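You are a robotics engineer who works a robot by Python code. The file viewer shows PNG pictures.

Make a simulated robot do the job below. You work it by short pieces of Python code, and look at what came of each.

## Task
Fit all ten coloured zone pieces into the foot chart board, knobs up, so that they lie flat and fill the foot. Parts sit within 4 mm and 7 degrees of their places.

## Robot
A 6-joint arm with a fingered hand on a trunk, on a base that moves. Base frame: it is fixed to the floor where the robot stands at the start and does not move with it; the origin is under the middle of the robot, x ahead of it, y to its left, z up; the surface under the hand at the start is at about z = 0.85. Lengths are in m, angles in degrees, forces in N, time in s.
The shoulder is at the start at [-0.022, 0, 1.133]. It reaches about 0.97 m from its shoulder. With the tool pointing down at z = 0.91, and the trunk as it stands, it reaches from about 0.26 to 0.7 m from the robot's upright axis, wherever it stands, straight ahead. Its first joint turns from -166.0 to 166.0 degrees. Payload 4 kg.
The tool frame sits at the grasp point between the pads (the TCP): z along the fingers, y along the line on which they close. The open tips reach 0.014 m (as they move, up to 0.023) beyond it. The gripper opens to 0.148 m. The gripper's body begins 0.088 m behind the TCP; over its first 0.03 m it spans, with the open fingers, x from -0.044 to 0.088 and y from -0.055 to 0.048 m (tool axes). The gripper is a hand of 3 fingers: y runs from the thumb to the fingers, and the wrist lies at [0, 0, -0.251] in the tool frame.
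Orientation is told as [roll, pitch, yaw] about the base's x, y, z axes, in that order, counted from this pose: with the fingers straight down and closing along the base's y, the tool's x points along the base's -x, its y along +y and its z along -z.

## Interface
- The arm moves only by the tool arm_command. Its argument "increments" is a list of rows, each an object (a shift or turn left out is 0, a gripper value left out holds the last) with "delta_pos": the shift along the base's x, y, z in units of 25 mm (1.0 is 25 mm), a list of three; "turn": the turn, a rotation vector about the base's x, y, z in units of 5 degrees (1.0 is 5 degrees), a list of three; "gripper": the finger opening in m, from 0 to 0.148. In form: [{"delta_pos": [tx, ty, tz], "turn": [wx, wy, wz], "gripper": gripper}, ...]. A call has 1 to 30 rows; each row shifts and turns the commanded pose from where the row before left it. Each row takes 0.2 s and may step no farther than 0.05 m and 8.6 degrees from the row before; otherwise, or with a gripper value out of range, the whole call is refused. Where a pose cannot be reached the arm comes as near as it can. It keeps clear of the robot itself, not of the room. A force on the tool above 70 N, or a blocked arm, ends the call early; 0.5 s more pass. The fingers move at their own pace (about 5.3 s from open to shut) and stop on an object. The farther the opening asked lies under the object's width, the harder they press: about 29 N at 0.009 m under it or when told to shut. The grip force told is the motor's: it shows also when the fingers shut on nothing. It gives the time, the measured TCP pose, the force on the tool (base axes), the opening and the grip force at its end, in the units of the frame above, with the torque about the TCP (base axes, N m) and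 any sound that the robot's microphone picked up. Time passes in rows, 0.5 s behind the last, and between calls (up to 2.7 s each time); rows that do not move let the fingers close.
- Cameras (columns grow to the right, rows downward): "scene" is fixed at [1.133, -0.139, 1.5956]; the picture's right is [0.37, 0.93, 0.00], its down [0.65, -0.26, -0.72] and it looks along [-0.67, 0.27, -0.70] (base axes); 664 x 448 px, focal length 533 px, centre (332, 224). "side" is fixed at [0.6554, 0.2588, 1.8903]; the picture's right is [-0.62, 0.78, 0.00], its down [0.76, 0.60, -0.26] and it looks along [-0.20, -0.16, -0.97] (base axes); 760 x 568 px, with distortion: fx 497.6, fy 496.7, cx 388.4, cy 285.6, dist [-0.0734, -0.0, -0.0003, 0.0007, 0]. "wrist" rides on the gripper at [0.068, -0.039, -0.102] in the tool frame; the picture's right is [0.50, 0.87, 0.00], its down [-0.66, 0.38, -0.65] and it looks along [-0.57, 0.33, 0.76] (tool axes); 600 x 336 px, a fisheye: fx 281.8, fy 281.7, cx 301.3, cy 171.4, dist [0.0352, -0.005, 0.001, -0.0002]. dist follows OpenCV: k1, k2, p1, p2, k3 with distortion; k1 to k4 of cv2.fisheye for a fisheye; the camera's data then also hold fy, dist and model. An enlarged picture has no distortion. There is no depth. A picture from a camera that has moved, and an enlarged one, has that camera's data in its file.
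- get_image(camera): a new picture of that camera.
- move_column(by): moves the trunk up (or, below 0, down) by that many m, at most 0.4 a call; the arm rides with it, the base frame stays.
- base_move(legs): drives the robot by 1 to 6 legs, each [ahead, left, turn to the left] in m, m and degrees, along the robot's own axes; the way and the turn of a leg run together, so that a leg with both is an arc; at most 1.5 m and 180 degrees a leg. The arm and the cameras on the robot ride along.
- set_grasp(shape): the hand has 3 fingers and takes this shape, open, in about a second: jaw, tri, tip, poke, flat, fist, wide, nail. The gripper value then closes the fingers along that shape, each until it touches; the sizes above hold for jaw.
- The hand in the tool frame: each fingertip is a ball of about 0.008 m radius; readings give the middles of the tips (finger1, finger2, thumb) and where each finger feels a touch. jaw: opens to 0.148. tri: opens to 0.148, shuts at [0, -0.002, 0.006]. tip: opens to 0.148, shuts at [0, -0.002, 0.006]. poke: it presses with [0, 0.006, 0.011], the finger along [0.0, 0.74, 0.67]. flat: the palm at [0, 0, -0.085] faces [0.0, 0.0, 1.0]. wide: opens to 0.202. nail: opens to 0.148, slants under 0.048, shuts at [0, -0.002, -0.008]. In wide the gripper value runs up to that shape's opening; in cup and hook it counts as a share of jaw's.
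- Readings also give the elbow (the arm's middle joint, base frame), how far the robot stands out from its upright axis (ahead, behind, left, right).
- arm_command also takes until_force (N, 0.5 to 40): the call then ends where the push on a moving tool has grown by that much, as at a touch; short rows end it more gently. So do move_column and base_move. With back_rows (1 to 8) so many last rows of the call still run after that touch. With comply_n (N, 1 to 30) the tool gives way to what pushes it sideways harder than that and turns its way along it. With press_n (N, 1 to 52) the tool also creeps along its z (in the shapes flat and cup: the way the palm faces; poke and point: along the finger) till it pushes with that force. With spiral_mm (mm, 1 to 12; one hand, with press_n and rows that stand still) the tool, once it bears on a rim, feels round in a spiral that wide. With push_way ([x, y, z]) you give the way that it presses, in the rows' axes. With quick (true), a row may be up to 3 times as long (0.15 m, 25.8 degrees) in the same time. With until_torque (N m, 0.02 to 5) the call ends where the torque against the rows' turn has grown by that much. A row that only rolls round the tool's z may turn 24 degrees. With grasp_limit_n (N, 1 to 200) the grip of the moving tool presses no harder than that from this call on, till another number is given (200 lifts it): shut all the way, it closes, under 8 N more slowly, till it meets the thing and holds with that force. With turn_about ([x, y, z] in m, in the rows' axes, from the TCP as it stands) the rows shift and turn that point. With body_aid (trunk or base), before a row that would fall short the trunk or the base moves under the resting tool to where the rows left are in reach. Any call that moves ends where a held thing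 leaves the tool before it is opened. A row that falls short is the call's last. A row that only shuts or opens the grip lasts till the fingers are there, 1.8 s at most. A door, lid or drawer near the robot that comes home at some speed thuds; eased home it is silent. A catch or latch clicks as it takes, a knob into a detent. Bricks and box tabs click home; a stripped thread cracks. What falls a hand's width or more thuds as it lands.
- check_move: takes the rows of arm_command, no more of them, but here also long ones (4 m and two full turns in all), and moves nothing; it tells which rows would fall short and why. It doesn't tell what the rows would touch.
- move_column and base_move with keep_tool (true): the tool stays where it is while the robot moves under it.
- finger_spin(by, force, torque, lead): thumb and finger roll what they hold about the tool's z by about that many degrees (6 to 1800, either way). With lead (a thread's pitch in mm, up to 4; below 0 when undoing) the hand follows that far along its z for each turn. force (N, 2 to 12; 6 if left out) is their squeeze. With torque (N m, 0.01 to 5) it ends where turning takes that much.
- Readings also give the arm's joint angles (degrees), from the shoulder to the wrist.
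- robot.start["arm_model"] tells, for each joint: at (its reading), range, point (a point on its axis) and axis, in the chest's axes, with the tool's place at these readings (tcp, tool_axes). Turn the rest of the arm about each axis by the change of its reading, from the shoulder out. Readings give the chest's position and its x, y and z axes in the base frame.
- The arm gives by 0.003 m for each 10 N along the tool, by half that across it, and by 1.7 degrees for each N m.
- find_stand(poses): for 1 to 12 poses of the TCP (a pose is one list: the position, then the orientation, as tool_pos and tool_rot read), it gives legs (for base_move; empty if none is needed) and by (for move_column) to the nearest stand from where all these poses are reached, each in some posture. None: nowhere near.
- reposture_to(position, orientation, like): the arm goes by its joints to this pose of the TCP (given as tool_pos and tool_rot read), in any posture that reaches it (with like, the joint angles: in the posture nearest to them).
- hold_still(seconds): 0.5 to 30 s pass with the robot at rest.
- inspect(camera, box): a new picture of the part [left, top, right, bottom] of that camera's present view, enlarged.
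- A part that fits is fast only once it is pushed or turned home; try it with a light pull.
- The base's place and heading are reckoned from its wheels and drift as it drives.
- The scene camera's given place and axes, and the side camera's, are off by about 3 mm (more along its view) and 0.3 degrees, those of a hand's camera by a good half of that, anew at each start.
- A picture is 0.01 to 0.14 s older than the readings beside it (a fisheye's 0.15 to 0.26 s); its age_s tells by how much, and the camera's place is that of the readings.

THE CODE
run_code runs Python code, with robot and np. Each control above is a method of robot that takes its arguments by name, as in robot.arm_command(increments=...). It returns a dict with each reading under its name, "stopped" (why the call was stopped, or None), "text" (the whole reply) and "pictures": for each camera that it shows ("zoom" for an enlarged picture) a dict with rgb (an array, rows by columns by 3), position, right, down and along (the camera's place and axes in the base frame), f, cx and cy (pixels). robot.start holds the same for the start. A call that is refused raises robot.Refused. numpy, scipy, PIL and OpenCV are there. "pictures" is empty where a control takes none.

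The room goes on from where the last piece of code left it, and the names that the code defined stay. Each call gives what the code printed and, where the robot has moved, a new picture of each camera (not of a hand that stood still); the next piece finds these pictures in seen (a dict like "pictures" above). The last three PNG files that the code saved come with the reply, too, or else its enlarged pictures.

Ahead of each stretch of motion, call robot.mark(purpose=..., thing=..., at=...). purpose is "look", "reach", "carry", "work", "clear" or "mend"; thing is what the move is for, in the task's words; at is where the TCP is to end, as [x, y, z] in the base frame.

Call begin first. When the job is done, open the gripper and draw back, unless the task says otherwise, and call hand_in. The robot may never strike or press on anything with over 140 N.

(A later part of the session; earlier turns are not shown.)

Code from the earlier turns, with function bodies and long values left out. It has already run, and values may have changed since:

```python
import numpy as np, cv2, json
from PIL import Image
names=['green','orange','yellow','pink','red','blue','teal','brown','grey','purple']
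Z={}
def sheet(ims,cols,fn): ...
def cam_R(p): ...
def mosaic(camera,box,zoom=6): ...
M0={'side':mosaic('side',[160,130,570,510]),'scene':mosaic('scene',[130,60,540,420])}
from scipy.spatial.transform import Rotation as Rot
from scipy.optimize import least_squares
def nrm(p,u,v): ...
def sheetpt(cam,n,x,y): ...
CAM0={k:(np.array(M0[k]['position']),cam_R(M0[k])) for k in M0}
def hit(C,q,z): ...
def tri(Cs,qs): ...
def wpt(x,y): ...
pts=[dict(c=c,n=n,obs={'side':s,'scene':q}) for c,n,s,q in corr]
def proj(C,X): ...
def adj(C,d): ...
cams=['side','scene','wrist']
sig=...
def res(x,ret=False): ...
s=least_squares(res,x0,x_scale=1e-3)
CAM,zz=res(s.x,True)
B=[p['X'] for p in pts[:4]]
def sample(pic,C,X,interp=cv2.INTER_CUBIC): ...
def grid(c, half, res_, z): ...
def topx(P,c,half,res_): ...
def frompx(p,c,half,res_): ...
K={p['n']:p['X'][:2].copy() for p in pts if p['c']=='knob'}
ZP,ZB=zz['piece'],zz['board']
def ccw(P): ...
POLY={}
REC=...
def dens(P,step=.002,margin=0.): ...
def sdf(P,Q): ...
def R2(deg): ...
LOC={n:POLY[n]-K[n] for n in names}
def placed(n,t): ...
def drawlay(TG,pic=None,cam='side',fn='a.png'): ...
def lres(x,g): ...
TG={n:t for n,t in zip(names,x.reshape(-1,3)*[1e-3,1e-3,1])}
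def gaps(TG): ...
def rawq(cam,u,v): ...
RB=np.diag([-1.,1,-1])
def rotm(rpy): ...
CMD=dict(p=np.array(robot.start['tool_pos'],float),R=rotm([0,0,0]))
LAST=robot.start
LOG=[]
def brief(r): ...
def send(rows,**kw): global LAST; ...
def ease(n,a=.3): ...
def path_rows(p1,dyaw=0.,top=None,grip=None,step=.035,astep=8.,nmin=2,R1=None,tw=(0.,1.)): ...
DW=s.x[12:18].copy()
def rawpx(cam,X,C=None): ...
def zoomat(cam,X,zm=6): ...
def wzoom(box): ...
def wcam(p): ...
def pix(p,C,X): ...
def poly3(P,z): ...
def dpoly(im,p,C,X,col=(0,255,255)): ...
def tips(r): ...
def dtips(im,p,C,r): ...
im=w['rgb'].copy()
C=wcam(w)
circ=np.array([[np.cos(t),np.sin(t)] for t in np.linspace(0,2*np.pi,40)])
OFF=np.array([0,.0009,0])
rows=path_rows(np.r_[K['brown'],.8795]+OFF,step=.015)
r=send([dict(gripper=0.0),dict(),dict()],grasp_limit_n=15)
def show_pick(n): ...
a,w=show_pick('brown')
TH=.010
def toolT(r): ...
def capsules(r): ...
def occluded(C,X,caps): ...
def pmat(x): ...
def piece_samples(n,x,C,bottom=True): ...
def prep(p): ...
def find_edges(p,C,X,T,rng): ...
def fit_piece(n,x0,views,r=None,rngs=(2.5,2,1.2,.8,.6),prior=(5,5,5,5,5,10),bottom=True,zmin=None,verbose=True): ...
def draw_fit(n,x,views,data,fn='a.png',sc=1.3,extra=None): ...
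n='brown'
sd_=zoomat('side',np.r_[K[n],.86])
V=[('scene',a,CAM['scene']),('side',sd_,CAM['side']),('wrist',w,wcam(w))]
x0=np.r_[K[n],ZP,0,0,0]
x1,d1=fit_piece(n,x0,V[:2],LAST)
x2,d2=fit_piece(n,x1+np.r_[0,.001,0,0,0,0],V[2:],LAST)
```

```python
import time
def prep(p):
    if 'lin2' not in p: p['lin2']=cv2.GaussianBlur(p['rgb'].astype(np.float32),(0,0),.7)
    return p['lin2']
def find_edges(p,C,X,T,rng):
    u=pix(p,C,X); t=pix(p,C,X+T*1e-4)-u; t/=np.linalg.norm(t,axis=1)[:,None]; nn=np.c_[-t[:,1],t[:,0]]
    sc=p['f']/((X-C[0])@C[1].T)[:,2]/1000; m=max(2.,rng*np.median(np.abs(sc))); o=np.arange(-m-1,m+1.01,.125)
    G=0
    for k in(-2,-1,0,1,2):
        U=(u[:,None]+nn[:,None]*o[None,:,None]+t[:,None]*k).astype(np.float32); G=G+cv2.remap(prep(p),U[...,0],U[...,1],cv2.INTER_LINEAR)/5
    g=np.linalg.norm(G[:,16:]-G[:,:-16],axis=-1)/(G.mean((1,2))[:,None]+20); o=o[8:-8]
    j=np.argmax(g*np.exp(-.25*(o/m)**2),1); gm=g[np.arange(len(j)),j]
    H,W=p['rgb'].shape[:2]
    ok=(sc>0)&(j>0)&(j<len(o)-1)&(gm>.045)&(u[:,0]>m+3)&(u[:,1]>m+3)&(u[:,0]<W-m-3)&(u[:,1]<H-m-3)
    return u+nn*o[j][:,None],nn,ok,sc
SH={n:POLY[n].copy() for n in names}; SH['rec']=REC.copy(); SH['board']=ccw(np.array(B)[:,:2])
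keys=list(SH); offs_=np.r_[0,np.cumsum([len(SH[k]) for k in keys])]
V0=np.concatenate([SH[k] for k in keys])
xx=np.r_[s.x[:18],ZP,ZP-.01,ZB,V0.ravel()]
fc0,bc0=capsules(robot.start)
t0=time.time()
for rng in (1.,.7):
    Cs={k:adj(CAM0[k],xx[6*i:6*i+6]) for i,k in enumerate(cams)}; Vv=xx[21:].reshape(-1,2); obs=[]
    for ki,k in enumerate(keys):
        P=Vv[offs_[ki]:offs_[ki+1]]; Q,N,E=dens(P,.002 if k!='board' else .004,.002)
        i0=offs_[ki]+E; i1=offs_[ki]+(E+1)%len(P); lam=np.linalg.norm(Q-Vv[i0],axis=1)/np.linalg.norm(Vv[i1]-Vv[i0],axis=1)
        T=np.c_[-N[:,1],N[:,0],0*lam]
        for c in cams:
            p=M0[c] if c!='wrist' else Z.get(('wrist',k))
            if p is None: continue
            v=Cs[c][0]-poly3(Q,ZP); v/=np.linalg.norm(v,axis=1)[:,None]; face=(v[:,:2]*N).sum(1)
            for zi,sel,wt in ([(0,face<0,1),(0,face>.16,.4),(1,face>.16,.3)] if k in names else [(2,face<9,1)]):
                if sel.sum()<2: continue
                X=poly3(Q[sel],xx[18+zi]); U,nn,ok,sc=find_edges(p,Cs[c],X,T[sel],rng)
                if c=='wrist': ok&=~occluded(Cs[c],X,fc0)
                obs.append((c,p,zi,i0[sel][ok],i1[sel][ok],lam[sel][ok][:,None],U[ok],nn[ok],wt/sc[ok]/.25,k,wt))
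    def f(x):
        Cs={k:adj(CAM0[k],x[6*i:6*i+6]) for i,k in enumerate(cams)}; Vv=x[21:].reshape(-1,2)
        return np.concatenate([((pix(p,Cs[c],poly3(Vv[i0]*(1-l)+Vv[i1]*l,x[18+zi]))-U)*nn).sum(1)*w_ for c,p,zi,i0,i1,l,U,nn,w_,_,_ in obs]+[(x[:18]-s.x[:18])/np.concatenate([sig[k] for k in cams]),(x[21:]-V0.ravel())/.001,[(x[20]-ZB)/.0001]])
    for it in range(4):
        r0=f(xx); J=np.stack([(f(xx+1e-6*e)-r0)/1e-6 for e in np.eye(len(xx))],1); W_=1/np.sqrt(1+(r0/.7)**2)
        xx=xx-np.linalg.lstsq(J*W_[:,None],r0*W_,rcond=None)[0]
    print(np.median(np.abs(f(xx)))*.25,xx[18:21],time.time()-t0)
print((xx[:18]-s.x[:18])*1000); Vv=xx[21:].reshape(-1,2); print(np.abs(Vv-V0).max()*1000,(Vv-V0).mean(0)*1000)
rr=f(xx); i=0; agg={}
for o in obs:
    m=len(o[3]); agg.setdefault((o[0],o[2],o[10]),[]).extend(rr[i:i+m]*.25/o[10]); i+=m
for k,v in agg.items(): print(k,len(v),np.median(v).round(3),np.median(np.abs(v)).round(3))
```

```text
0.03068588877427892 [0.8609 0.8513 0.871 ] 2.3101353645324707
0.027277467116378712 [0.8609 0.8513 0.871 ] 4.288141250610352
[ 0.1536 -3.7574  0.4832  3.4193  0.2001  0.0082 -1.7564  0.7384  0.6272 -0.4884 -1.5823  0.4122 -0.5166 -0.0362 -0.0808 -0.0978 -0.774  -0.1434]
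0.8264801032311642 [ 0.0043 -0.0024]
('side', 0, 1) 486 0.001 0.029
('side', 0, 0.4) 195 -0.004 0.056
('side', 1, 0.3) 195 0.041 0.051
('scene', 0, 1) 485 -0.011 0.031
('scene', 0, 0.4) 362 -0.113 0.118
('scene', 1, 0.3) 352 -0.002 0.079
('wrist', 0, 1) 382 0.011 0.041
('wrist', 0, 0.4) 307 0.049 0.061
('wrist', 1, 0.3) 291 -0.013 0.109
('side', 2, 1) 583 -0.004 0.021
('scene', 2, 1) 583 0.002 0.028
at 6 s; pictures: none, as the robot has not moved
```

```python
CAM={k:adj(CAM0[k],xx[6*i:6*i+6]) for i,k in enumerate(cams)}; DW=xx[12:18].copy()
ZP,ZT,ZB=xx[18:21]; TH=ZP-ZT
for ki,k in enumerate(keys): SH[k]=Vv[offs_[ki]:offs_[ki+1]].copy()
REC=SH['rec']; BOARD=SH['board']
for p in pts:
    if p['c']=='knob': K[p['n']]=hit(CAM['side'],p['obs']['side'],.880)[:2]
for n in names: POLY[n]=SH[n]; LOC[n]=POLY[n]-K[n]
DL={n:dens(LOC[n],.004)[0] for n in names}
x=np.concatenate([TG[n]*[1000,1000,1] for n in names])
for g in (2.0,1.6): x=least_squares(lres,x,args=(g,),max_nfev=40).x
TG={n:t for n,t in zip(names,x.reshape(-1,3)*[1e-3,1e-3,1])}
gaps(TG)
def capsules(r):
    p,R=toolT(r); caps=[]; body=[]
    for t,ang in zip(r['fingertips'],(30,150,270)):
        d=np.array([np.cos(np.radians(ang)),np.sin(np.radians(ang)),0]); t=np.array(t); rt=t@d; ez=np.array([0,0,1.])
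        J=[d*.032-ez*.088,d*(.0435+.45*rt)-ez*.035,d*(rt+.016)-ez*.008,t]
        for (a_,b_),rad in zip(zip(J[:-1],J[1:]),(.014,.0125,.011)): caps.append((p+R@a_,p+R@b_,rad))
        body.append((p+R@(d*.028-ez*.10),p+R@(d*.022-ez*.12),.021))
    return caps,body+[(p+R@[0,0,-.112],p+R@[0,0,-.2],.040),(p+R@[0,0,-.2],p+R@[0,0,-.26],.05),(p+R@[0,0,-.26],np.array(r['elbow']),.05)]
n='brown'
V=[('scene',a,CAM['scene']),('side',sd_,CAM['side']),('wrist',w,wcam(w))]
x2,d2=fit_piece(n,x2,V[2:],LAST)
x1,d1=fit_piece(n,x2-np.r_[0,.0005,0,0,0,0],V[:2],LAST,rngs=(1.5,1,.7,.6))
draw_fit(n,x1,V[:2],d1,'a.png')
```

```text
green [ 0.4788 -0.1418 77.6184] wall 0.8 {'orange': 1.0, 'yellow': 1.0, 'blue': 1.1, 'teal': 6.1}
orange [   0.4203   -0.1264 -109.3744] wall 0.7 {'green': 1.0, 'yellow': 1.1, 'teal': 0.8, 'brown': 1.0}
yellow [  0.4928  -0.0943 -25.1608] wall 1.0 {'green': 1.0, 'orange': 1.1, 'red': 0.7, 'blue': 1.0, 'teal': 0.9}
pink [ 0.6039 -0.1215 95.1791] wall 0.6 {'red': 1.0, 'blue': 0.9, 'grey': 1.1, 'purple': 1.1}
red [   0.5566   -0.0789 -168.5173] wall 0.6 {'yellow': 0.7, 'pink': 1.0, 'blue': 1.0, 'purple': 1.0}
blue [ 0.5358 -0.1416 13.1322] wall 0.7 {'green': 1.1, 'yellow': 1.0, 'pink': 0.9, 'red': 1.0, 'grey': 1.0}
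teal [ 0.4282 -0.0854 40.1814] wall 0.7 {'green': 6.1, 'orange': 0.8, 'yellow': 0.9, 'brown': 1.0}
brown [  0.3675  -0.098  -72.4666] wall 0.4 {'orange': 1.0, 'teal': 1.0}
grey [  0.5836  -0.1596 -35.5424] wall 0.9 {'pink': 1.1, 'blue': 1.0}
purple [  0.6163  -0.0816 -55.0316] wall 1.0 {'pink': 1.1, 'red': 1.0}
brown pose [435.11 110.38 863.07] tilt [-0.77  1.42] yaw -2.35 med 0.032 n [('wrist', 112)] sd [0.14 0.09 0.32 0.38 0.32 0.23]
brown pose [434.54 110.91 863.34] tilt [-0.36  1.02] yaw -2.37 med 0.039 n [('scene', 96), ('side', 72)] sd [0.51 0.12 0.52 0.36 0.14 0.16]
at 6 s; pictures: a.png
```

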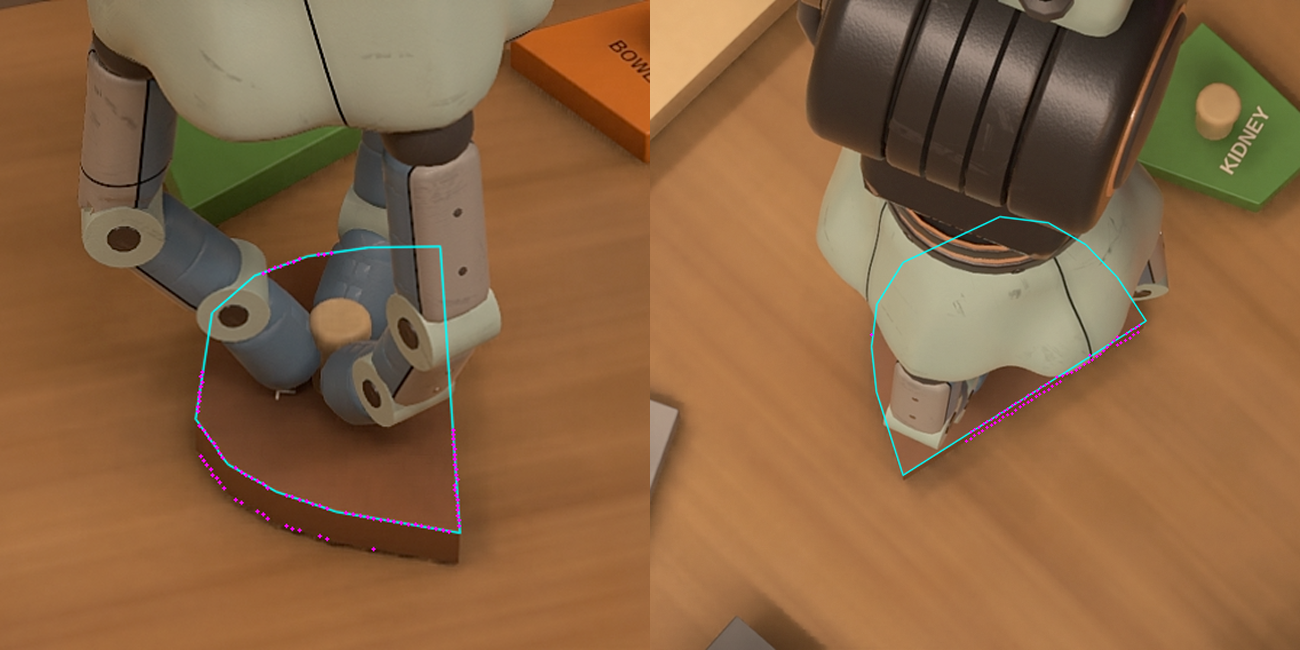

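```python
DONE={}
ZF=ZB-.008
def clearance(n,t,full=False):
    P=placed(n,t); D=dens(P,.002)[0]
    c={'wall':np.r_[-sdf(REC,D),sdf(P,REC)]}
    for m,tm in DONE.items():
        if m!=n: Pm=placed(m,tm); c[m]=np.r_[sdf(Pm,D),sdf(P,Pm)]
    if full: return np.concatenate(list(c.values()))*1000
    return {k:round(float(v.min()*1000),2) for k,v in c.items() if v.min()<.008}
def entry(n,g=2.2):
    f=lambda d: np.r_[np.maximum(0,g-clearance(n,TG[n]+d*[1e-3,1e-3,1],True))**2,d*[.12,.12,2.]]
    return TG[n]+least_squares(f,np.zeros(3)).x*[1e-3,1e-3,1]
def tool_for(xm,xd):
    dR=Rot.from_matrix(pmat(xd)@pmat(xm).T)
    return xd[:3]+dR.apply(CMD['p']-xm[:3]),dR*CMD['R'],xd[5]-xm[5]
def carry(n,xm,top=.96,hover=.007,bias=(0,0,0)):
    e=entry(n); print('entry',(e-TG[n])*[1000,1000,1],clearance(n,e))
    xd=np.r_[e[:2],ZB+TH+hover,0,0,e[2]]
    dR=Rot.from_matrix(pmat(xd)@pmat(xm).T); pm=np.array(LAST['tool_pos'])
    p1=xd[:3]+dR.apply(pm-xm[:3])+[0,0,.001]+np.array(bias); R1=dR*rotm(LAST['tool_rot'])
    rows=path_rows(p1,xd[5]-xm[5],top=top,R1=R1,step=.03,tw=(.06,.94))
    t=robot.check_move(increments=rows)['text']; assert t.startswith('every'),t
    robot.mark(purpose='carry',thing=LABEL[n],at=[*TG[n][:2].tolist(),.889])
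    send(rows); return xd
LABEL={k:f'{v} zone piece ({k})' for k,v in dict(green='KIDNEY',orange='BOWEL',yellow='STOMACH',pink='EYE',red='HEART',blue='LUNG',teal='BLADDER',brown='HEEL',grey='EAR',purple='HEAD').items()}
def views_at(X):
    w=wzoom([170,20,430,280]); return [('scene',zoomat('scene',X),CAM['scene']),('side',zoomat('side',X),CAM['side']),('wrist',w,wcam(w))]
def to_x(p,R,yaw_ref):
    z=R[:,2]; ax=np.cross([0,0,1],z); sn=np.linalg.norm(ax); rv=ax/max(sn,1e-12)*np.arcsin(sn)
    Rz=Rot.from_rotvec(-rv).as_matrix()@R; yw=np.degrees(np.arctan2(Rz[1,0],Rz[0,0])); yw+=360*np.round((yaw_ref-yw)/360)
    return np.r_[p,np.degrees(rv[:2]),yw]
def inhand(x,r): p,R=toolT(r); return R.T@(x[:3]-p),R.T@pmat(x)
def predict(h,r,yaw_ref): p,R=toolT(r); return to_x(p+R@h[0],R@h[1],yaw_ref)
HW=inhand(x2,LAST); print(HW[0])
xd=carry('brown',x1,top=.95)
def measure(n,yaw_ref,inside=False,rw=(1.5,1,.6,.4),fn='a.png'):
    global HW,V
    xp=predict(HW,LAST,yaw_ref); V=views_at(xp[:3]); zmin=ZB+.002 if inside else None
    xw,dw=fit_piece(n,xp,V[2:],LAST,rngs=rw,zmin=zmin,prior=(2,2,2,2,2,5))
    HW=inhand(xw,LAST)
    xf,df=fit_piece(n,xw,V[:2],LAST,rngs=(2,1.5,1,.7,.6),prior=(1,1,.7,.3,.3,.5),zmin=zmin)
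    print('in hand',(HW[0]*1000).round(2),'moved in hand',((xw-xp)*[1000,1000,1000,1,1,1]).round(2))
    draw_fit(n,xf,V,df+dw,fn,sc=1.1,extra=[poly3(REC,ZB)])
    if xf[1]<-.04: t=xf[[0,1,5]]; print('off target',((t-TG[n])*[1000,1000,1]).round(2),clearance(n,t),'over floor',round((xf[2]-TH-ZF)*1000,2))
    return xf
xm=measure('brown',xd[5]); print(xd)
```

```text
[ 0.0005 -0.0002  0.0152]
entry [12.8925 -2.2611  1.0064] {'wall': 0.51}
{'t': 9.8, 'stopped': None, 'tool_pos': [0.3806, -0.1012, 0.9023], 'tool_rot': [0.6, -0.6, -85.8], 'wrist_force': [0.3, -0.2, 1.1], 'moment': [0.01, -0.03, 0.01], 'gripper_width': 0.0095, 'grasp_force': 15.4} cmd [ 0.3801 -0.1013  0.9036] [  0.64  -0.57 -85.89]
brown pose [ 382.02 -101.25  887.13] tilt [0.22 0.56] yaw -71.34 med 0.03 n [('wrist', 121)] sd [0.11 0.11 0.3  0.25 0.39 0.23]
brown pose [ 381.31 -102.71  887.08] tilt [-0.04  0.6 ] yaw -71.53 med 0.043 n [('scene', 153), ('side', 152)] sd [0.05 0.08 0.11 0.21 0.17 0.13]
in hand [ 0.    1.26 15.18] moved in hand [ 1.48 -0.37  0.07  0.02  0.    0.01]
off target [13.83 -4.75  0.94] {'wall': -1.5} over floor 14.44
[  0.3804  -0.1002   0.8876   0.       0.     -71.4602]
at 10 s; pictures: scene, wrist, side, a.png
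```

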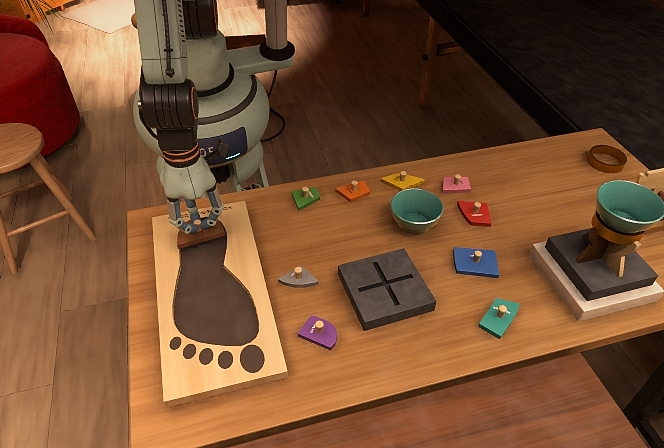

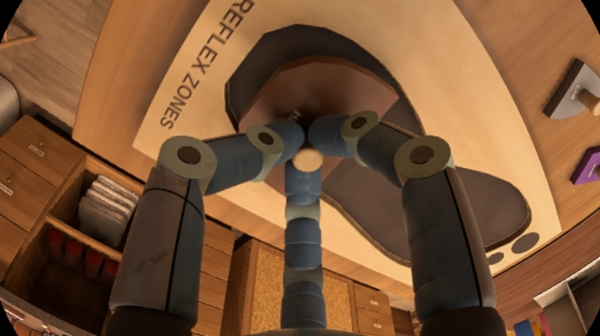

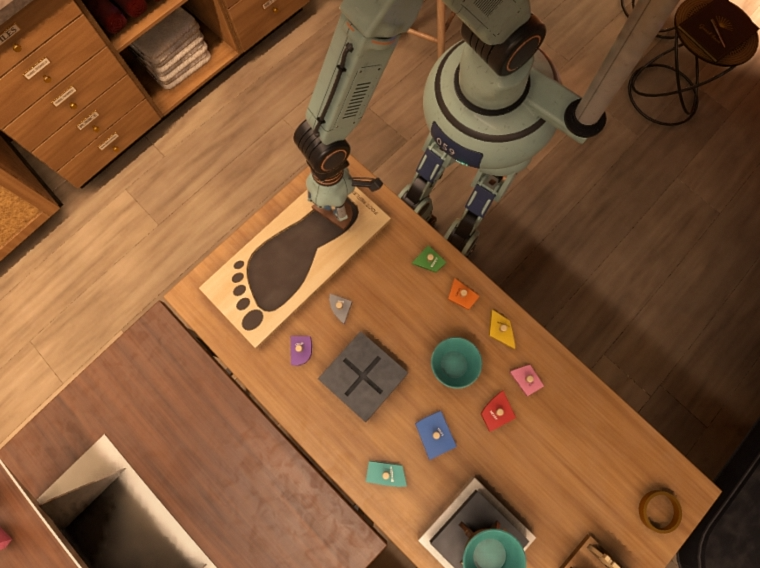

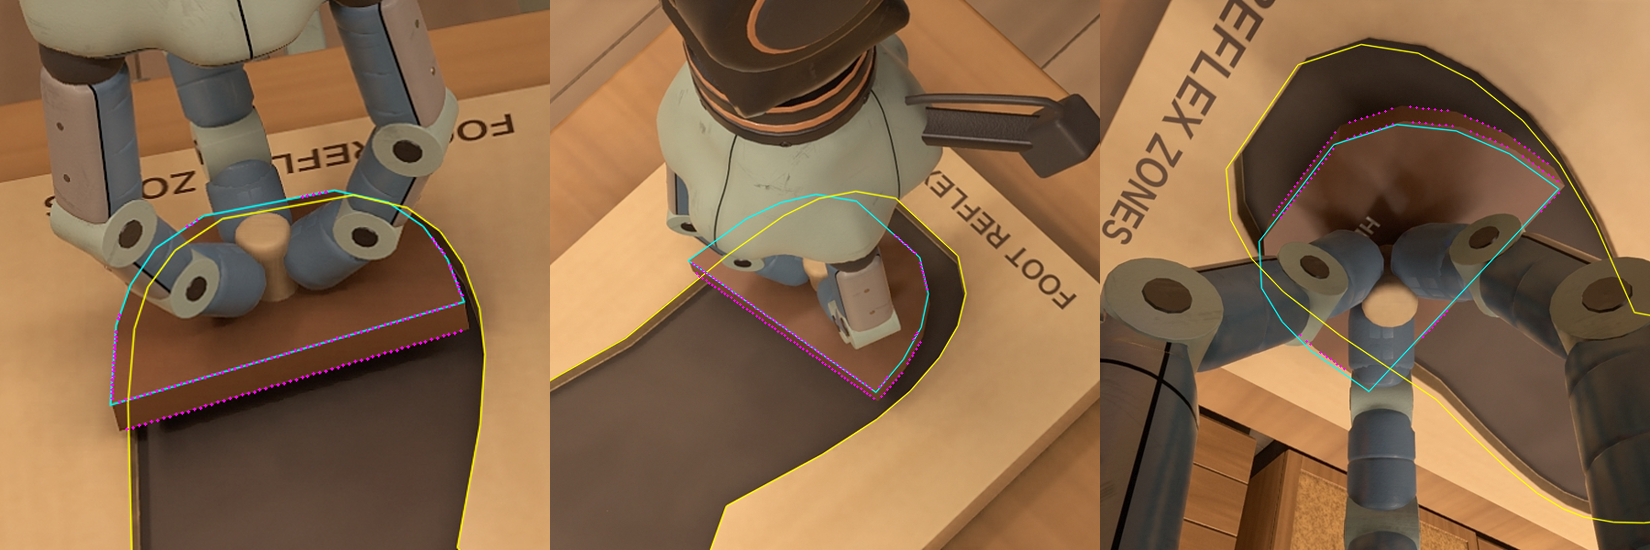

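```python
p0=robot.start['pictures']['wrist']; pT,RT=toolT(robot.start)
CT=(RT.T@(np.array(p0['position'])-pT),cam_R(p0)@RT)
def tool_from_pic(w):
    R=cam_R(w).T@CT[1]; p=np.array(w['position'])-R@CT[0]
    return p,Rot.from_matrix(R@RB).as_euler('xyz',degrees=True)
print(tool_from_pic(w),LOG[-2][0]['tool_pos']); print(tool_from_pic(V[2][1]),LAST['text'])
r=robot.get_image(camera='wrist'); print(r['text'],r['taken'])
from scipy.optimize import minimize
for dx in (0,1,2,3,5,8,12):
    so=minimize(lambda d:-clearance('brown',TG['brown']+np.r_[dx,d]*[1e-3,1e-3,1],True).min(),[-.1*dx,0],method='Nelder-Mead',options=dict(initial_simplex=np.array([[0,0],[.5,0],[0,.5]])+[-.1*dx,0]))
    print(dx,so.x,so.fun)
sheet([w['rgb'],V[2][1]['rgb']],2,'a.png')
```

```text
(array([0.4354, 0.1098, 0.879 ]), array([  0.1911,   0.1268, -16.8848])) [0.4357, 0.1104, 0.8783]
(array([ 0.3813, -0.1015,  0.9032]), array([  0.8077,  -0.5968, -85.7991])) t: 9.8
tool_pos: [0.3806, -0.1012, 0.9023]
tool_rot: [0.6, -0.6, -85.8]
wrist_force: [0.3, -0.2, 1.1]
moment: [0.01, -0.03, 0.01]
gripper_width: 0.0095
grasp_force: 15.4
shape: jaw
fingertips: [[0.0102, 0.0057, 0.0052], [-0.011, 0.0061, 0.0051], [0.0003, -0.008, 0.0051]]
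touch: [[0.0059, 0.0043, 0.0035], [-0.0061, 0.0039, 0.0034], [0.0008, -0.0039, 0.0039]]
joint angles: [14.2, 22.5, 0.0, 122.9, 3.1, 26.9, -21.0]
elbow: [0.19, -0.0456, 1.4391]
joints allow a turn about the tool's z of: [190.0, -150.0]
trunk travel left (down, up): [-0.282, 0.035]
robot x, y, heading: [0.0057, 0.0017, -0.1]
stands out: [0.433, 0.272, 0.332, 0.26]
chest position: [-0.0509, -0.0002, 1.1371]
chest axes: [[0.9923, 0.0, -0.124], [0.0, 1.0, 0.0], [0.124, 0.0, 0.9923]]
taken 
0 [-0.1779  0.5177] -0.4887070487223755
1 [-0.3968  0.7908] -0.5958801391728262
2 [-0.6183  0.9734] -0.6482989046249727
3 [-0.8633  1.1568] -0.6784978908337304
5 [-1.3531  1.5231] -0.7402229895321247
8 [-2.0874  2.0724] -0.8360689378584598
12 [-3.0658  2.8039] -0.9700213773737575
at 10 s; pictures: a.png
```

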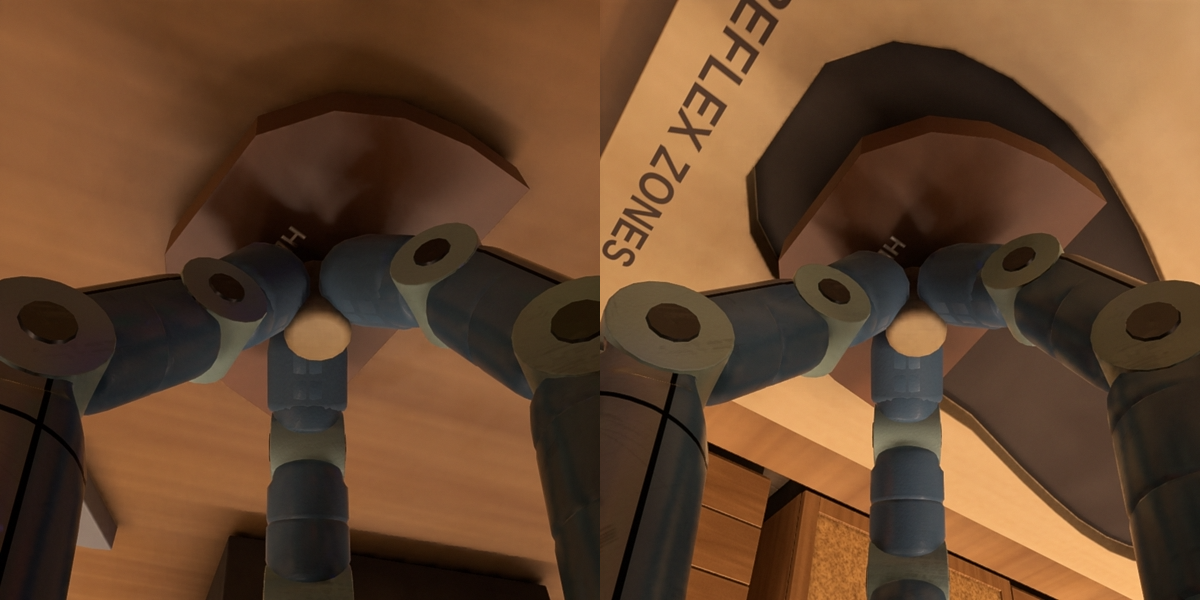

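```python
def rest_reading(w):
    p,rpy=tool_from_pic(w); r=dict(LAST); r['tool_pos']=p; r['tool_rot']=rpy; return r
HW=inhand(x2,dict(zip(('tool_pos','tool_rot'),tool_from_pic(w))))
HIST=[]
def measure(n,yaw_ref,inside=False,rw=(1.2,.8,.5,.4),fn='a.png',rf=(2,1.5,1,.7,.6),shift=(0,0,0)):
    global HW,V,RR
    V=views_at(np.array(LAST['tool_pos'])-[0,0,.015]); RR=rest_reading(V[2][1])
    xp=predict(HW,RR,yaw_ref); zmin=ZB+.002 if inside else None
    xw,dw=fit_piece(n,xp,V[2:],RR,rngs=rw,zmin=zmin,prior=(1,1,1,1,1,3))
    HW=inhand(xw,RR)
    xc=predict(HW,dict(tool_pos=CMD['p'],tool_rot=CMD['R'].as_euler('xyz',degrees=True)),yaw_ref)
    xf,df=fit_piece(n,xw+np.r_[shift,0,0,0],V[:2],RR,rngs=rf,prior=(1,1,.7,.3,.3,.5),zmin=zmin)
    sc=np.array([1000,1000,1000,1,1,1])
    print('in hand',(HW[0]*1000).round(2),'moved in hand',((xw-xp)*sc).round(2),'seen-cmd',((xf-xc)*sc).round(2))
    HIST.append((n,CMD['p'].copy(),CMD['R'].as_euler('xyz',degrees=True),(xf-xc)*sc))
    draw_fit(n,xf,V,df+dw,fn,sc=1.0,extra=[poly3(REC,ZB)])
    if xf[1]<-.04: t=xf[[0,1,5]]; print('off target',((t-TG[n])*[1000,1000,1]).round(2),clearance(n,t),'over floor',round((xf[2]-TH-ZF)*1000,2))
    return xf
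def rows_through(xm,xds,tilt=True):
    rows=[]; p,R=CMD['p'],CMD['R']
    for xd in xds:
        xd=np.array(xd,float)
        if not tilt: xd[3:5]=xm[3:5]
        p1,R1,_=tool_for(xm,xd)
        rows.append(dict(delta_pos=((p1-p)/.025).tolist(),turn=(np.degrees((R1*R.inv()).as_rotvec())/5).tolist())); p,R=p1,R1
    return rows
def at(n,off,h): t=TG[n]+np.array(off)*[1e-3,1e-3,1]; return np.r_[t[:2],ZF+TH+h/1000,0,0,t[2]]
n='brown'
send(rows_through(xm,[at(n,(12,-3.2,2.3),12),at(n,(11,-2.82,2.6),9.5)]))
xm=measure(n,xm[5])
```

```text
{'t': 10.6, 'stopped': None, 'tool_pos': [0.3759, -0.0997, 0.8978], 'tool_rot': [1.2, -0.8, -84.5], 'wrist_force': [-0.6, -0.3, -0.3], 'moment': [0.0, 0.01, 0.05], 'gripper_width': 0.0095, 'grasp_force': 15.2} cmd [ 0.3771 -0.0994  0.8987] [  1.24  -0.58 -84.24]
brown pose [ 378.49 -101.55  882.69] tilt [-0.12  0.03] yaw -70.04 med 0.028 n [('wrist', 119)] sd [0.11 0.1  0.28 0.24 0.37 0.23]
brown pose [ 377.93 -101.25  882.64] tilt [-0.26  0.09] yaw -70.16 med 0.044 n [('scene', 155), ('side', 158)] sd [0.05 0.06 0.1  0.19 0.16 0.12]
in hand [ 0.42  0.5  16.04] moved in hand [ 0.05 -0.02 -0.12 -0.14  0.01 -0.08] seen-cmd [ 0.03 -2.19 -0.   -0.54 -0.07 -0.38]
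off target [10.45 -3.29  2.3 ] {'wall': 0.19} over floor 9.99
at 11 s; pictures: scene, wrist, side, a.png
```

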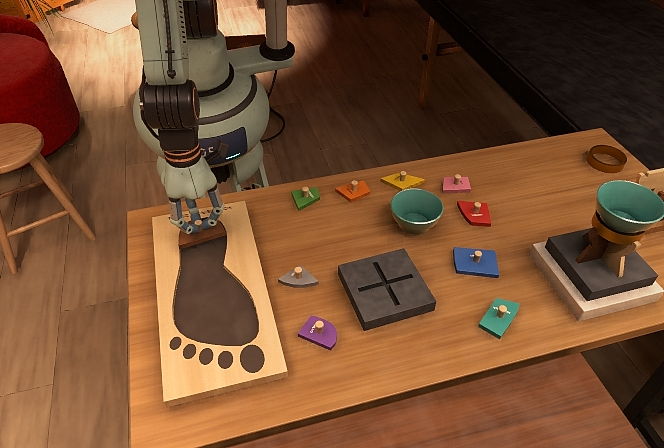

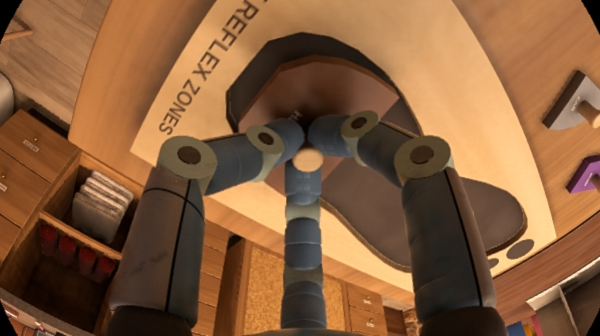

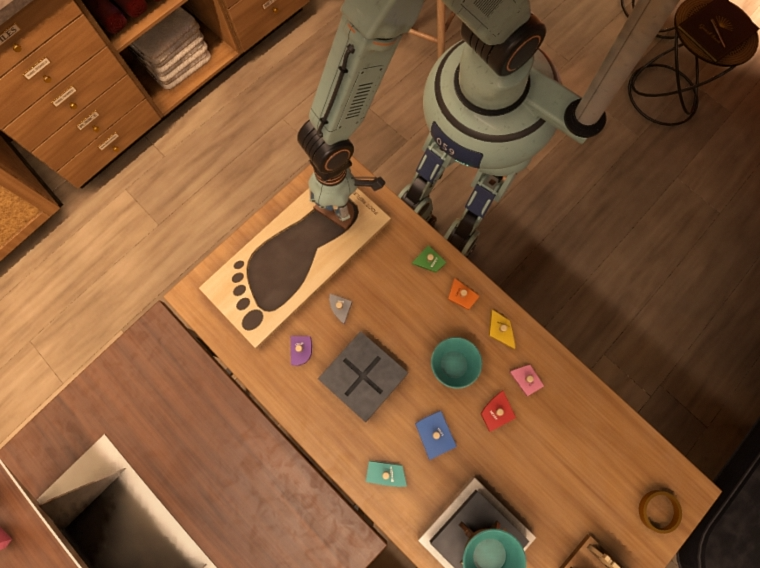

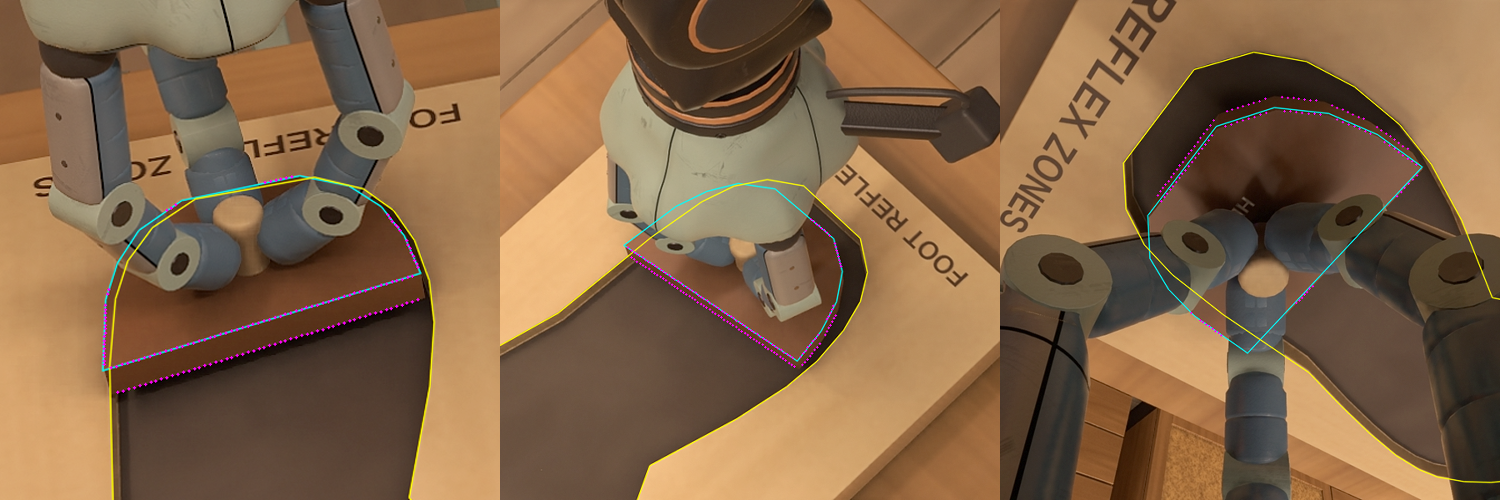

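```python
send(rows_through(xm,[at(n,(10.4,-2.55,2.5),9),at(n,(10,-2.5,2.4),6),at(n,(7.5,-1.9,1.9),3.5),at(n,(3.5,-.95,1.1),2),at(n,(0,-.1,.3),1.3)]),until_force=6)
xm=measure(n,xm[5],inside=True)
```

```text
{'t': 12.1, 'stopped': None, 'tool_pos': [0.3663, -0.0962, 0.8891], 'tool_rot': [1.4, -0.4, -86.4], 'wrist_force': [-0.5, -0.8, -0.3], 'moment': [-0.01, 0.01, -0.01], 'gripper_width': 0.0095, 'grasp_force': 14.9} cmd [ 0.3667 -0.0962  0.89  ] [  1.35  -0.33 -86.24]
brown pose [366.74 -95.91 874.57] tilt [ 1.18 -1.35] yaw -73.66 med 0.007 n [('wrist', 69)] sd [0.14 0.13 0.36 0.28 0.47 0.24]
brown pose [367.81 -97.39 874.76] tilt [ 0.52 -0.91] yaw -73.78 med 0.007 n [('scene', 96), ('side', 71)] sd [0.06 0.07 0.1  0.17 0.19 0.12]
in hand [ 0.33  0.7  16.05] moved in hand [ 0.2  -0.07  0.    0.7  -1.17 -1.73] seen-cmd [ 0.08 -1.45  0.81 -0.72  0.21 -0.27]
off target [ 0.33  0.57 -1.31] {'wall': 0.16} over floor 2.12
at 12 s; pictures: scene, wrist, side, a.png
```

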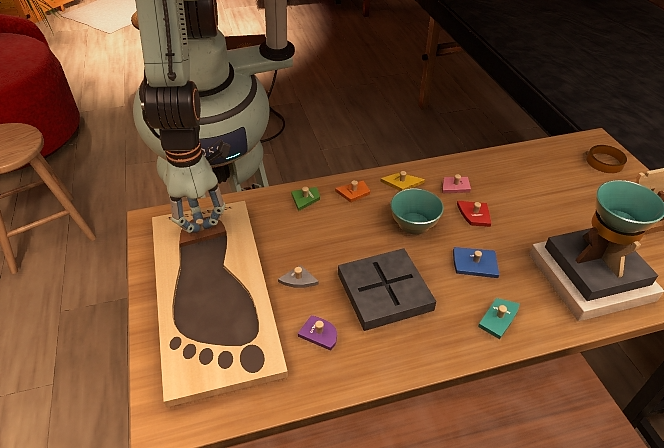

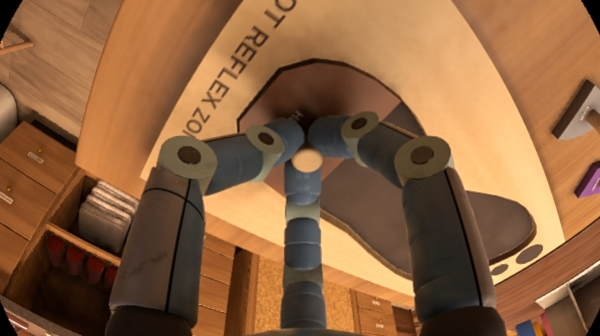

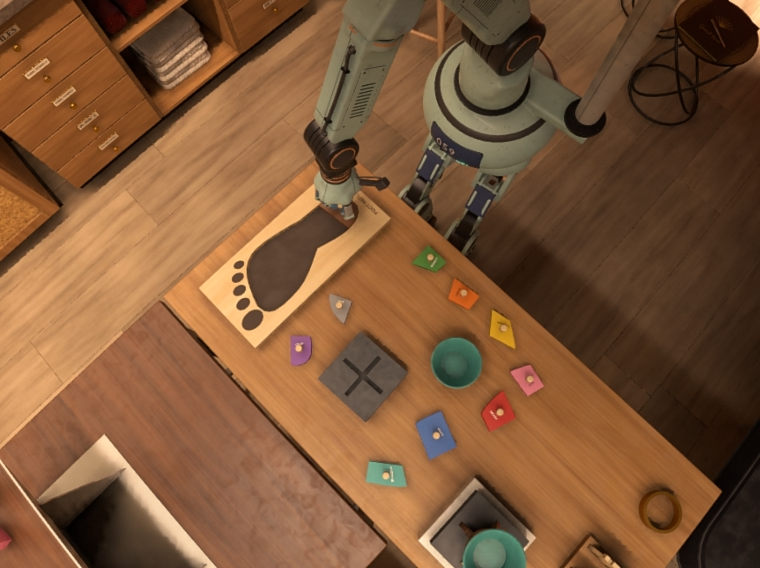

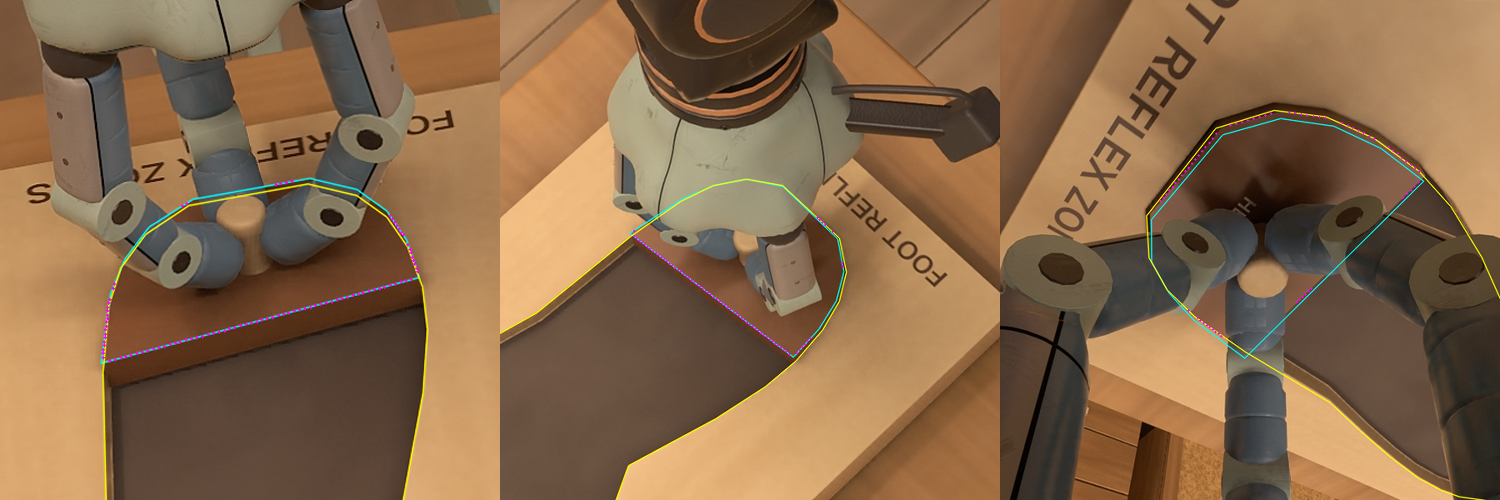

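```python
OPEN=.028
def release(n,xm,offs):
    rows=rows_through(xm,[at(n,o,h) for o,h in offs]) if offs else []
    if rows: send(rows)
    robot.mark(purpose='clear',thing=LABEL[n],at=(CMD['p']+[0,0,.03]).tolist())
    send([dict(gripper=OPEN),dict(delta_pos=[0,0,.3]),dict(delta_pos=[0,0,.8])])
def yaw_now(): return YAW[0]+((CMD['R'].as_euler('xyz',degrees=True)[2]-YAW[0]+180)%360-180)
YAW=[-90.]
def reach(n,yaw,top=.96,z=.8795,off=(0,.0008)):
    tgt=np.r_[K[n]+off,z]
    rows=path_rows(tgt+[0,0,.03],yaw-yaw_now(),top=top,R1=rotm([0,0,yaw]),step=.035,tw=(0.,.95))
    rows+=[dict(delta_pos=[0,0,-v/25]) for v in (10,10,7,3)]
    t=robot.check_move(increments=rows)['text']; assert t.startswith('every'),t
    robot.mark(purpose='reach',thing=LABEL[n],at=tgt.tolist())
    YAW[0]=yaw; return send(rows)
def check_placed(ns,fn='b.png'):
    for n in ns:
        t=DONE.get(n,TG[n]); x0=np.r_[t[:2],ZF+TH,0,0,t[2]]
        Vw=[(c,zoomat(c,x0[:3]),CAM[c]) for c in('scene','side')]
        x,d=fit_piece(n,x0,Vw,LAST,rngs=(1.2,.8,.6,.6),prior=(2,2,1,1,1,3),bottom=False)
        DONE[n]=x[[0,1,5]]; print('   off',((DONE[n]-TG[n])*[1000,1000,1]).round(2),clearance(n,DONE[n]),'top over board',round((x[2]-ZB)*1000,2))
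    draw_fit(n,x,Vw,[],fn,sc=1.0)
def pre_pick(n,fn='a.png'):
    w=wzoom([170,20,430,280]); rr=rest_reading(w); a=zoomat('scene',np.r_[K[n],.88])
    Vw=[('wrist',w,wcam(w))]
    x,d=fit_piece(n,np.r_[K[n],ZP,0,0,0],Vw,rr,rngs=(3,2,1,.6,.4),prior=(5,5,2,.3,.3,1))
    h=inhand(x,rr); print('knob foot in tool frame',(h[0]*1000).round(2))
    draw_fit(n,x,Vw+[('scene',a,CAM['scene'])],d,fn,sc=1.0); return h
release('brown',xm,[((-.1,0,0),.8)])
reach('green',-50)
check_placed(['brown']); H0=pre_pick('green')
```

```text
{'t': 12.6, 'stopped': None, 'tool_pos': [0.3652, -0.0973, 0.8883], 'tool_rot': [0.3, -0.8, -84.7], 'wrist_force': [-1.0, -0.3, -0.2], 'moment': [0.04, -0.01, 0.0], 'gripper_width': 0.0095, 'grasp_force': 15.1} cmd [ 0.3665 -0.0967  0.8887] [  0.4   -0.79 -84.92]
{'t': 14.2, 'stopped': None, 'tool_pos': [0.3656, -0.0979, 0.9151], 'tool_rot': [0.3, -0.8, -84.6], 'wrist_force': [0.0, 0.1, 0.0], 'moment': [0.0, 0.0, 0.04], 'gripper_width': 0.0284, 'grasp_force': 0.0} cmd [ 0.3665 -0.0967  0.9162] [  0.4   -0.79 -84.92]
{'t': 17.8, 'stopped': None, 'tool_pos': [0.3366, 0.125, 0.8785], 'tool_rot': [-0.1, -0.3, -50.0], 'wrist_force': [-1.1, 0.5, -0.3], 'moment': [0.02, 0.02, 0.0], 'gripper_width': 0.0284, 'grasp_force': 0.1} cmd [0.3371 0.1261 0.8795] [  0.   0. -50.]
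brown pose [367.15 -97.84 873.23] tilt [-0.01  0.21] yaw -72.23 med 0.042 n [('scene', 141), ('side', 138)] sd [0.06 0.05 0.08 0.13 0.11 0.11]
   off [-0.33  0.12  0.23] {'wall': 0.31} top over board 2.18
green pose [337.83 126.49 860.46] tilt [-0.01  0.19] yaw -0.18 med 0.034 n [('wrist', 95)] sd [0.24 0.1  0.42 0.28 0.46 0.21]
knob foot in tool frame [ 0.59 -0.43 19.06]
at 18 s; pictures: scene, wrist, side, b.png, a.png
```

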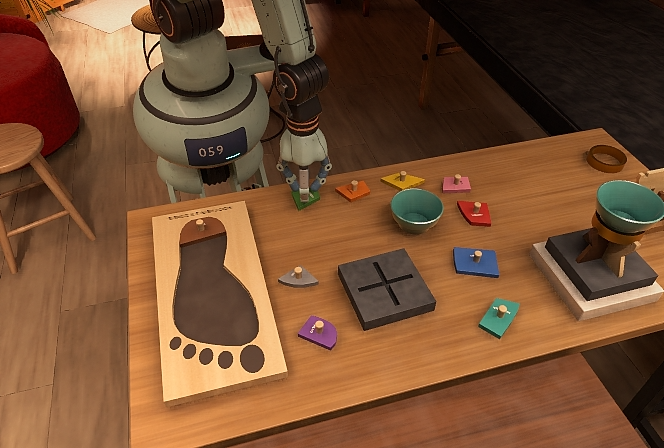

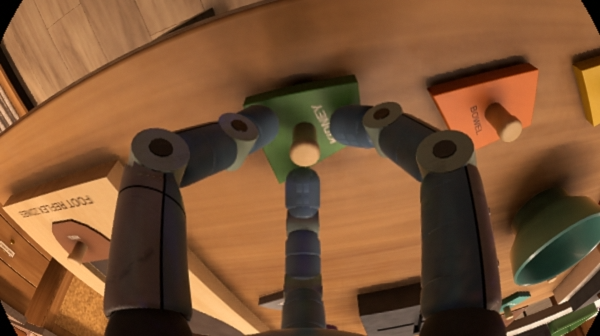

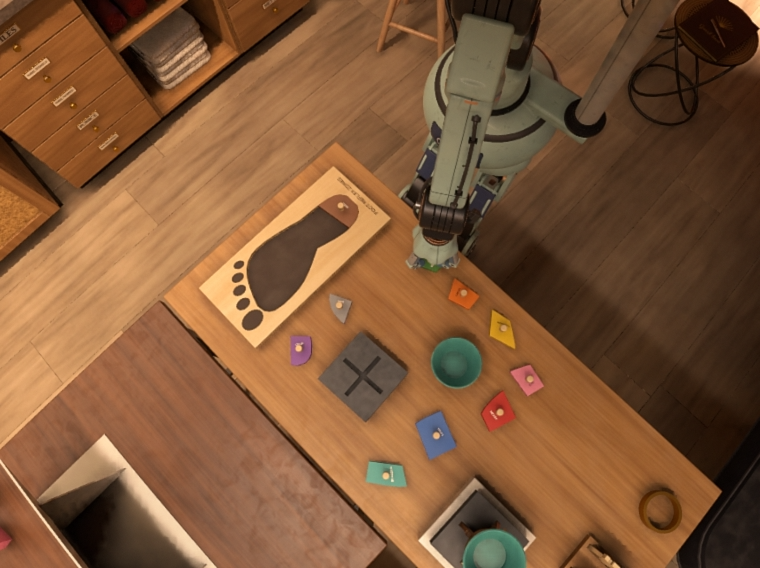

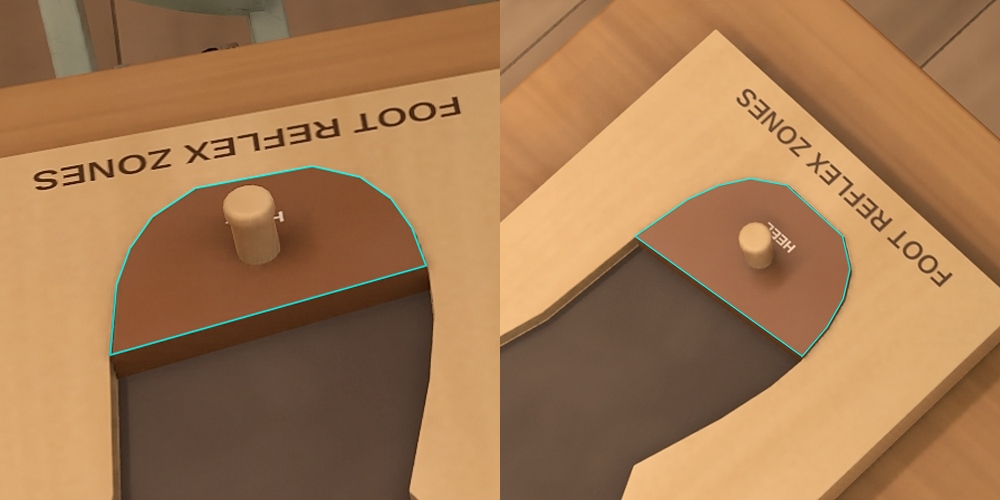

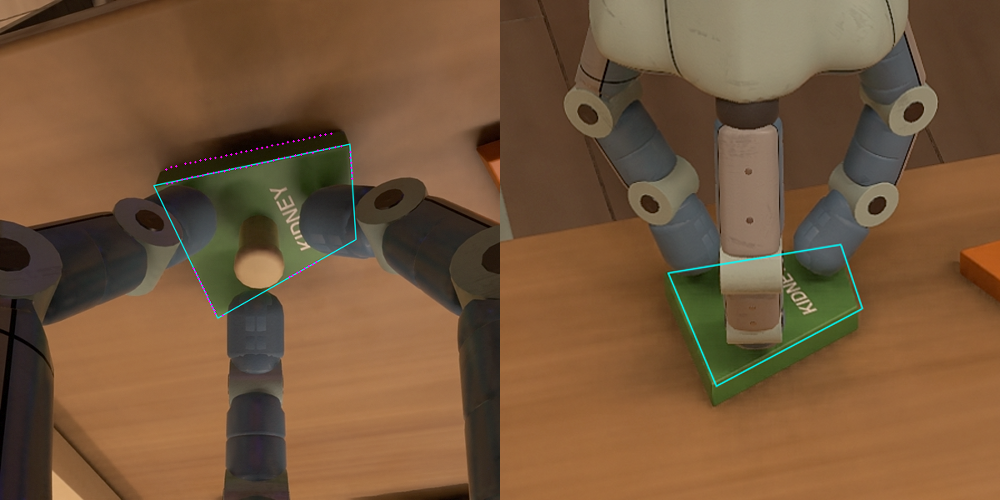

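```python
ZF=.8732-TH
def entry(n,g=2.0,lam=.12,lim=6):
    def cost(d):
        c=clearance(n,TG[n]+d*[1e-3,1e-3,1],True).min()
        return -min(c,g)+lam*np.sqrt(d[0]**2+d[1]**2+(.8*d[2])**2+.25)
    best=None
    for st in ([0,0,0],[1,1,0],[-1,1,0],[1,-1,0],[-1,-1,0]):
        so=minimize(cost,st,method='Nelder-Mead',options=dict(initial_simplex=np.array(st)+np.r_[np.zeros((1,3)),np.eye(3)*.7],xatol=.01,fatol=.002))
        if best is None or so.fun<best.fun: best=so
    return best.x
def grip(n,force=15):
    global HW
    send([dict(gripper=0.0),dict()],grasp_limit_n=force); print(LAST['fingertips'])
    w=wzoom([170,20,430,280]); rr=rest_reading(w); Vw=[('wrist',w,wcam(w))]
    x0=predict((np.array([.0004,.0005,H0[0][2]-.002]),H0[1]),rr,0); best=None
    for dy in (-5,-2.5,0,2.5,5):
        x,d=fit_piece(n,x0+[0,0,0,0,0,dy],Vw,rr,rngs=(2,1.5,1,.6,.4),prior=(1,1,2,3,3,5),verbose=False)
        nm,p,C,Q,U,nn,w_=d[0]; sc=(np.abs(((pix(p,C,Q@pmat(x).T+x[:3])-U)*nn).sum(1))<.7).sum()
        if best is None or sc>best[0]: best=(sc,x)
    x,d=fit_piece(n,best[1],Vw,rr,rngs=(.6,.4),prior=(1,1,2,3,3,5))
    HW=inhand(x,rr); print('inliers',best[0],'in hand',(HW[0]*1000).round(2))
    draw_fit(n,x,Vw+[('scene',zoomat('scene',np.r_[K[n],.87]),CAM['scene'])],d,'b.png',sc=1.0); return x
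BIAS=np.array([.0003,-.0018,.0002])
def carry(n,top=.96,hover=4.,e=None):
    global ENT
    ENT=entry(n) if e is None else np.array(e,float); xd=at(n,ENT,(.8732-ZF)*1000+hover); print('entry',ENT,clearance(n,xd[[0,1,5]]))
    xc=predict(HW,dict(tool_pos=CMD['p'],tool_rot=CMD['R'].as_euler('xyz',degrees=True)),0)
    p1,R1,dy=tool_for(xc,xd); y0=yaw_now()
    rows=path_rows(p1-BIAS,dy,top=top,R1=R1,step=.032,tw=(.07,.93))
    t=robot.check_move(increments=rows)['text']; assert t.startswith('every'),t
    robot.mark(purpose='carry',thing=LABEL[n],at=[*TG[n][:2].tolist(),.889])
    YAW[0]=y0+dy; send(rows); return xd
xg=grip('green')
```

```text
{'t': 19.4, 'stopped': None, 'tool_pos': [0.3367, 0.125, 0.8786], 'tool_rot': [-0.1, -0.3, -50.0], 'wrist_force': [-0.5, 0.2, 0.0], 'moment': [-0.02, 0.02, 0.0], 'gripper_width': 0.0075, 'grasp_force': 15.4} cmd [0.3371 0.1261 0.8795] [  0.   0. -50.]
[[0.0103, 0.005, 0.0047], [-0.0097, 0.0057, 0.0064], [-0.0002, -0.0103, 0.0056]]
green pose [338.31 126.73 863.05] tilt [-0.09  1.66] yaw -0.49 med 0.04 n [('wrist', 84)] sd [0.46 0.11 0.92 1.24 0.61 0.51]
inliers 70 in hand [ 0.52  0.02 16.48]
at 19 s; pictures: scene, wrist, side, b.png
```

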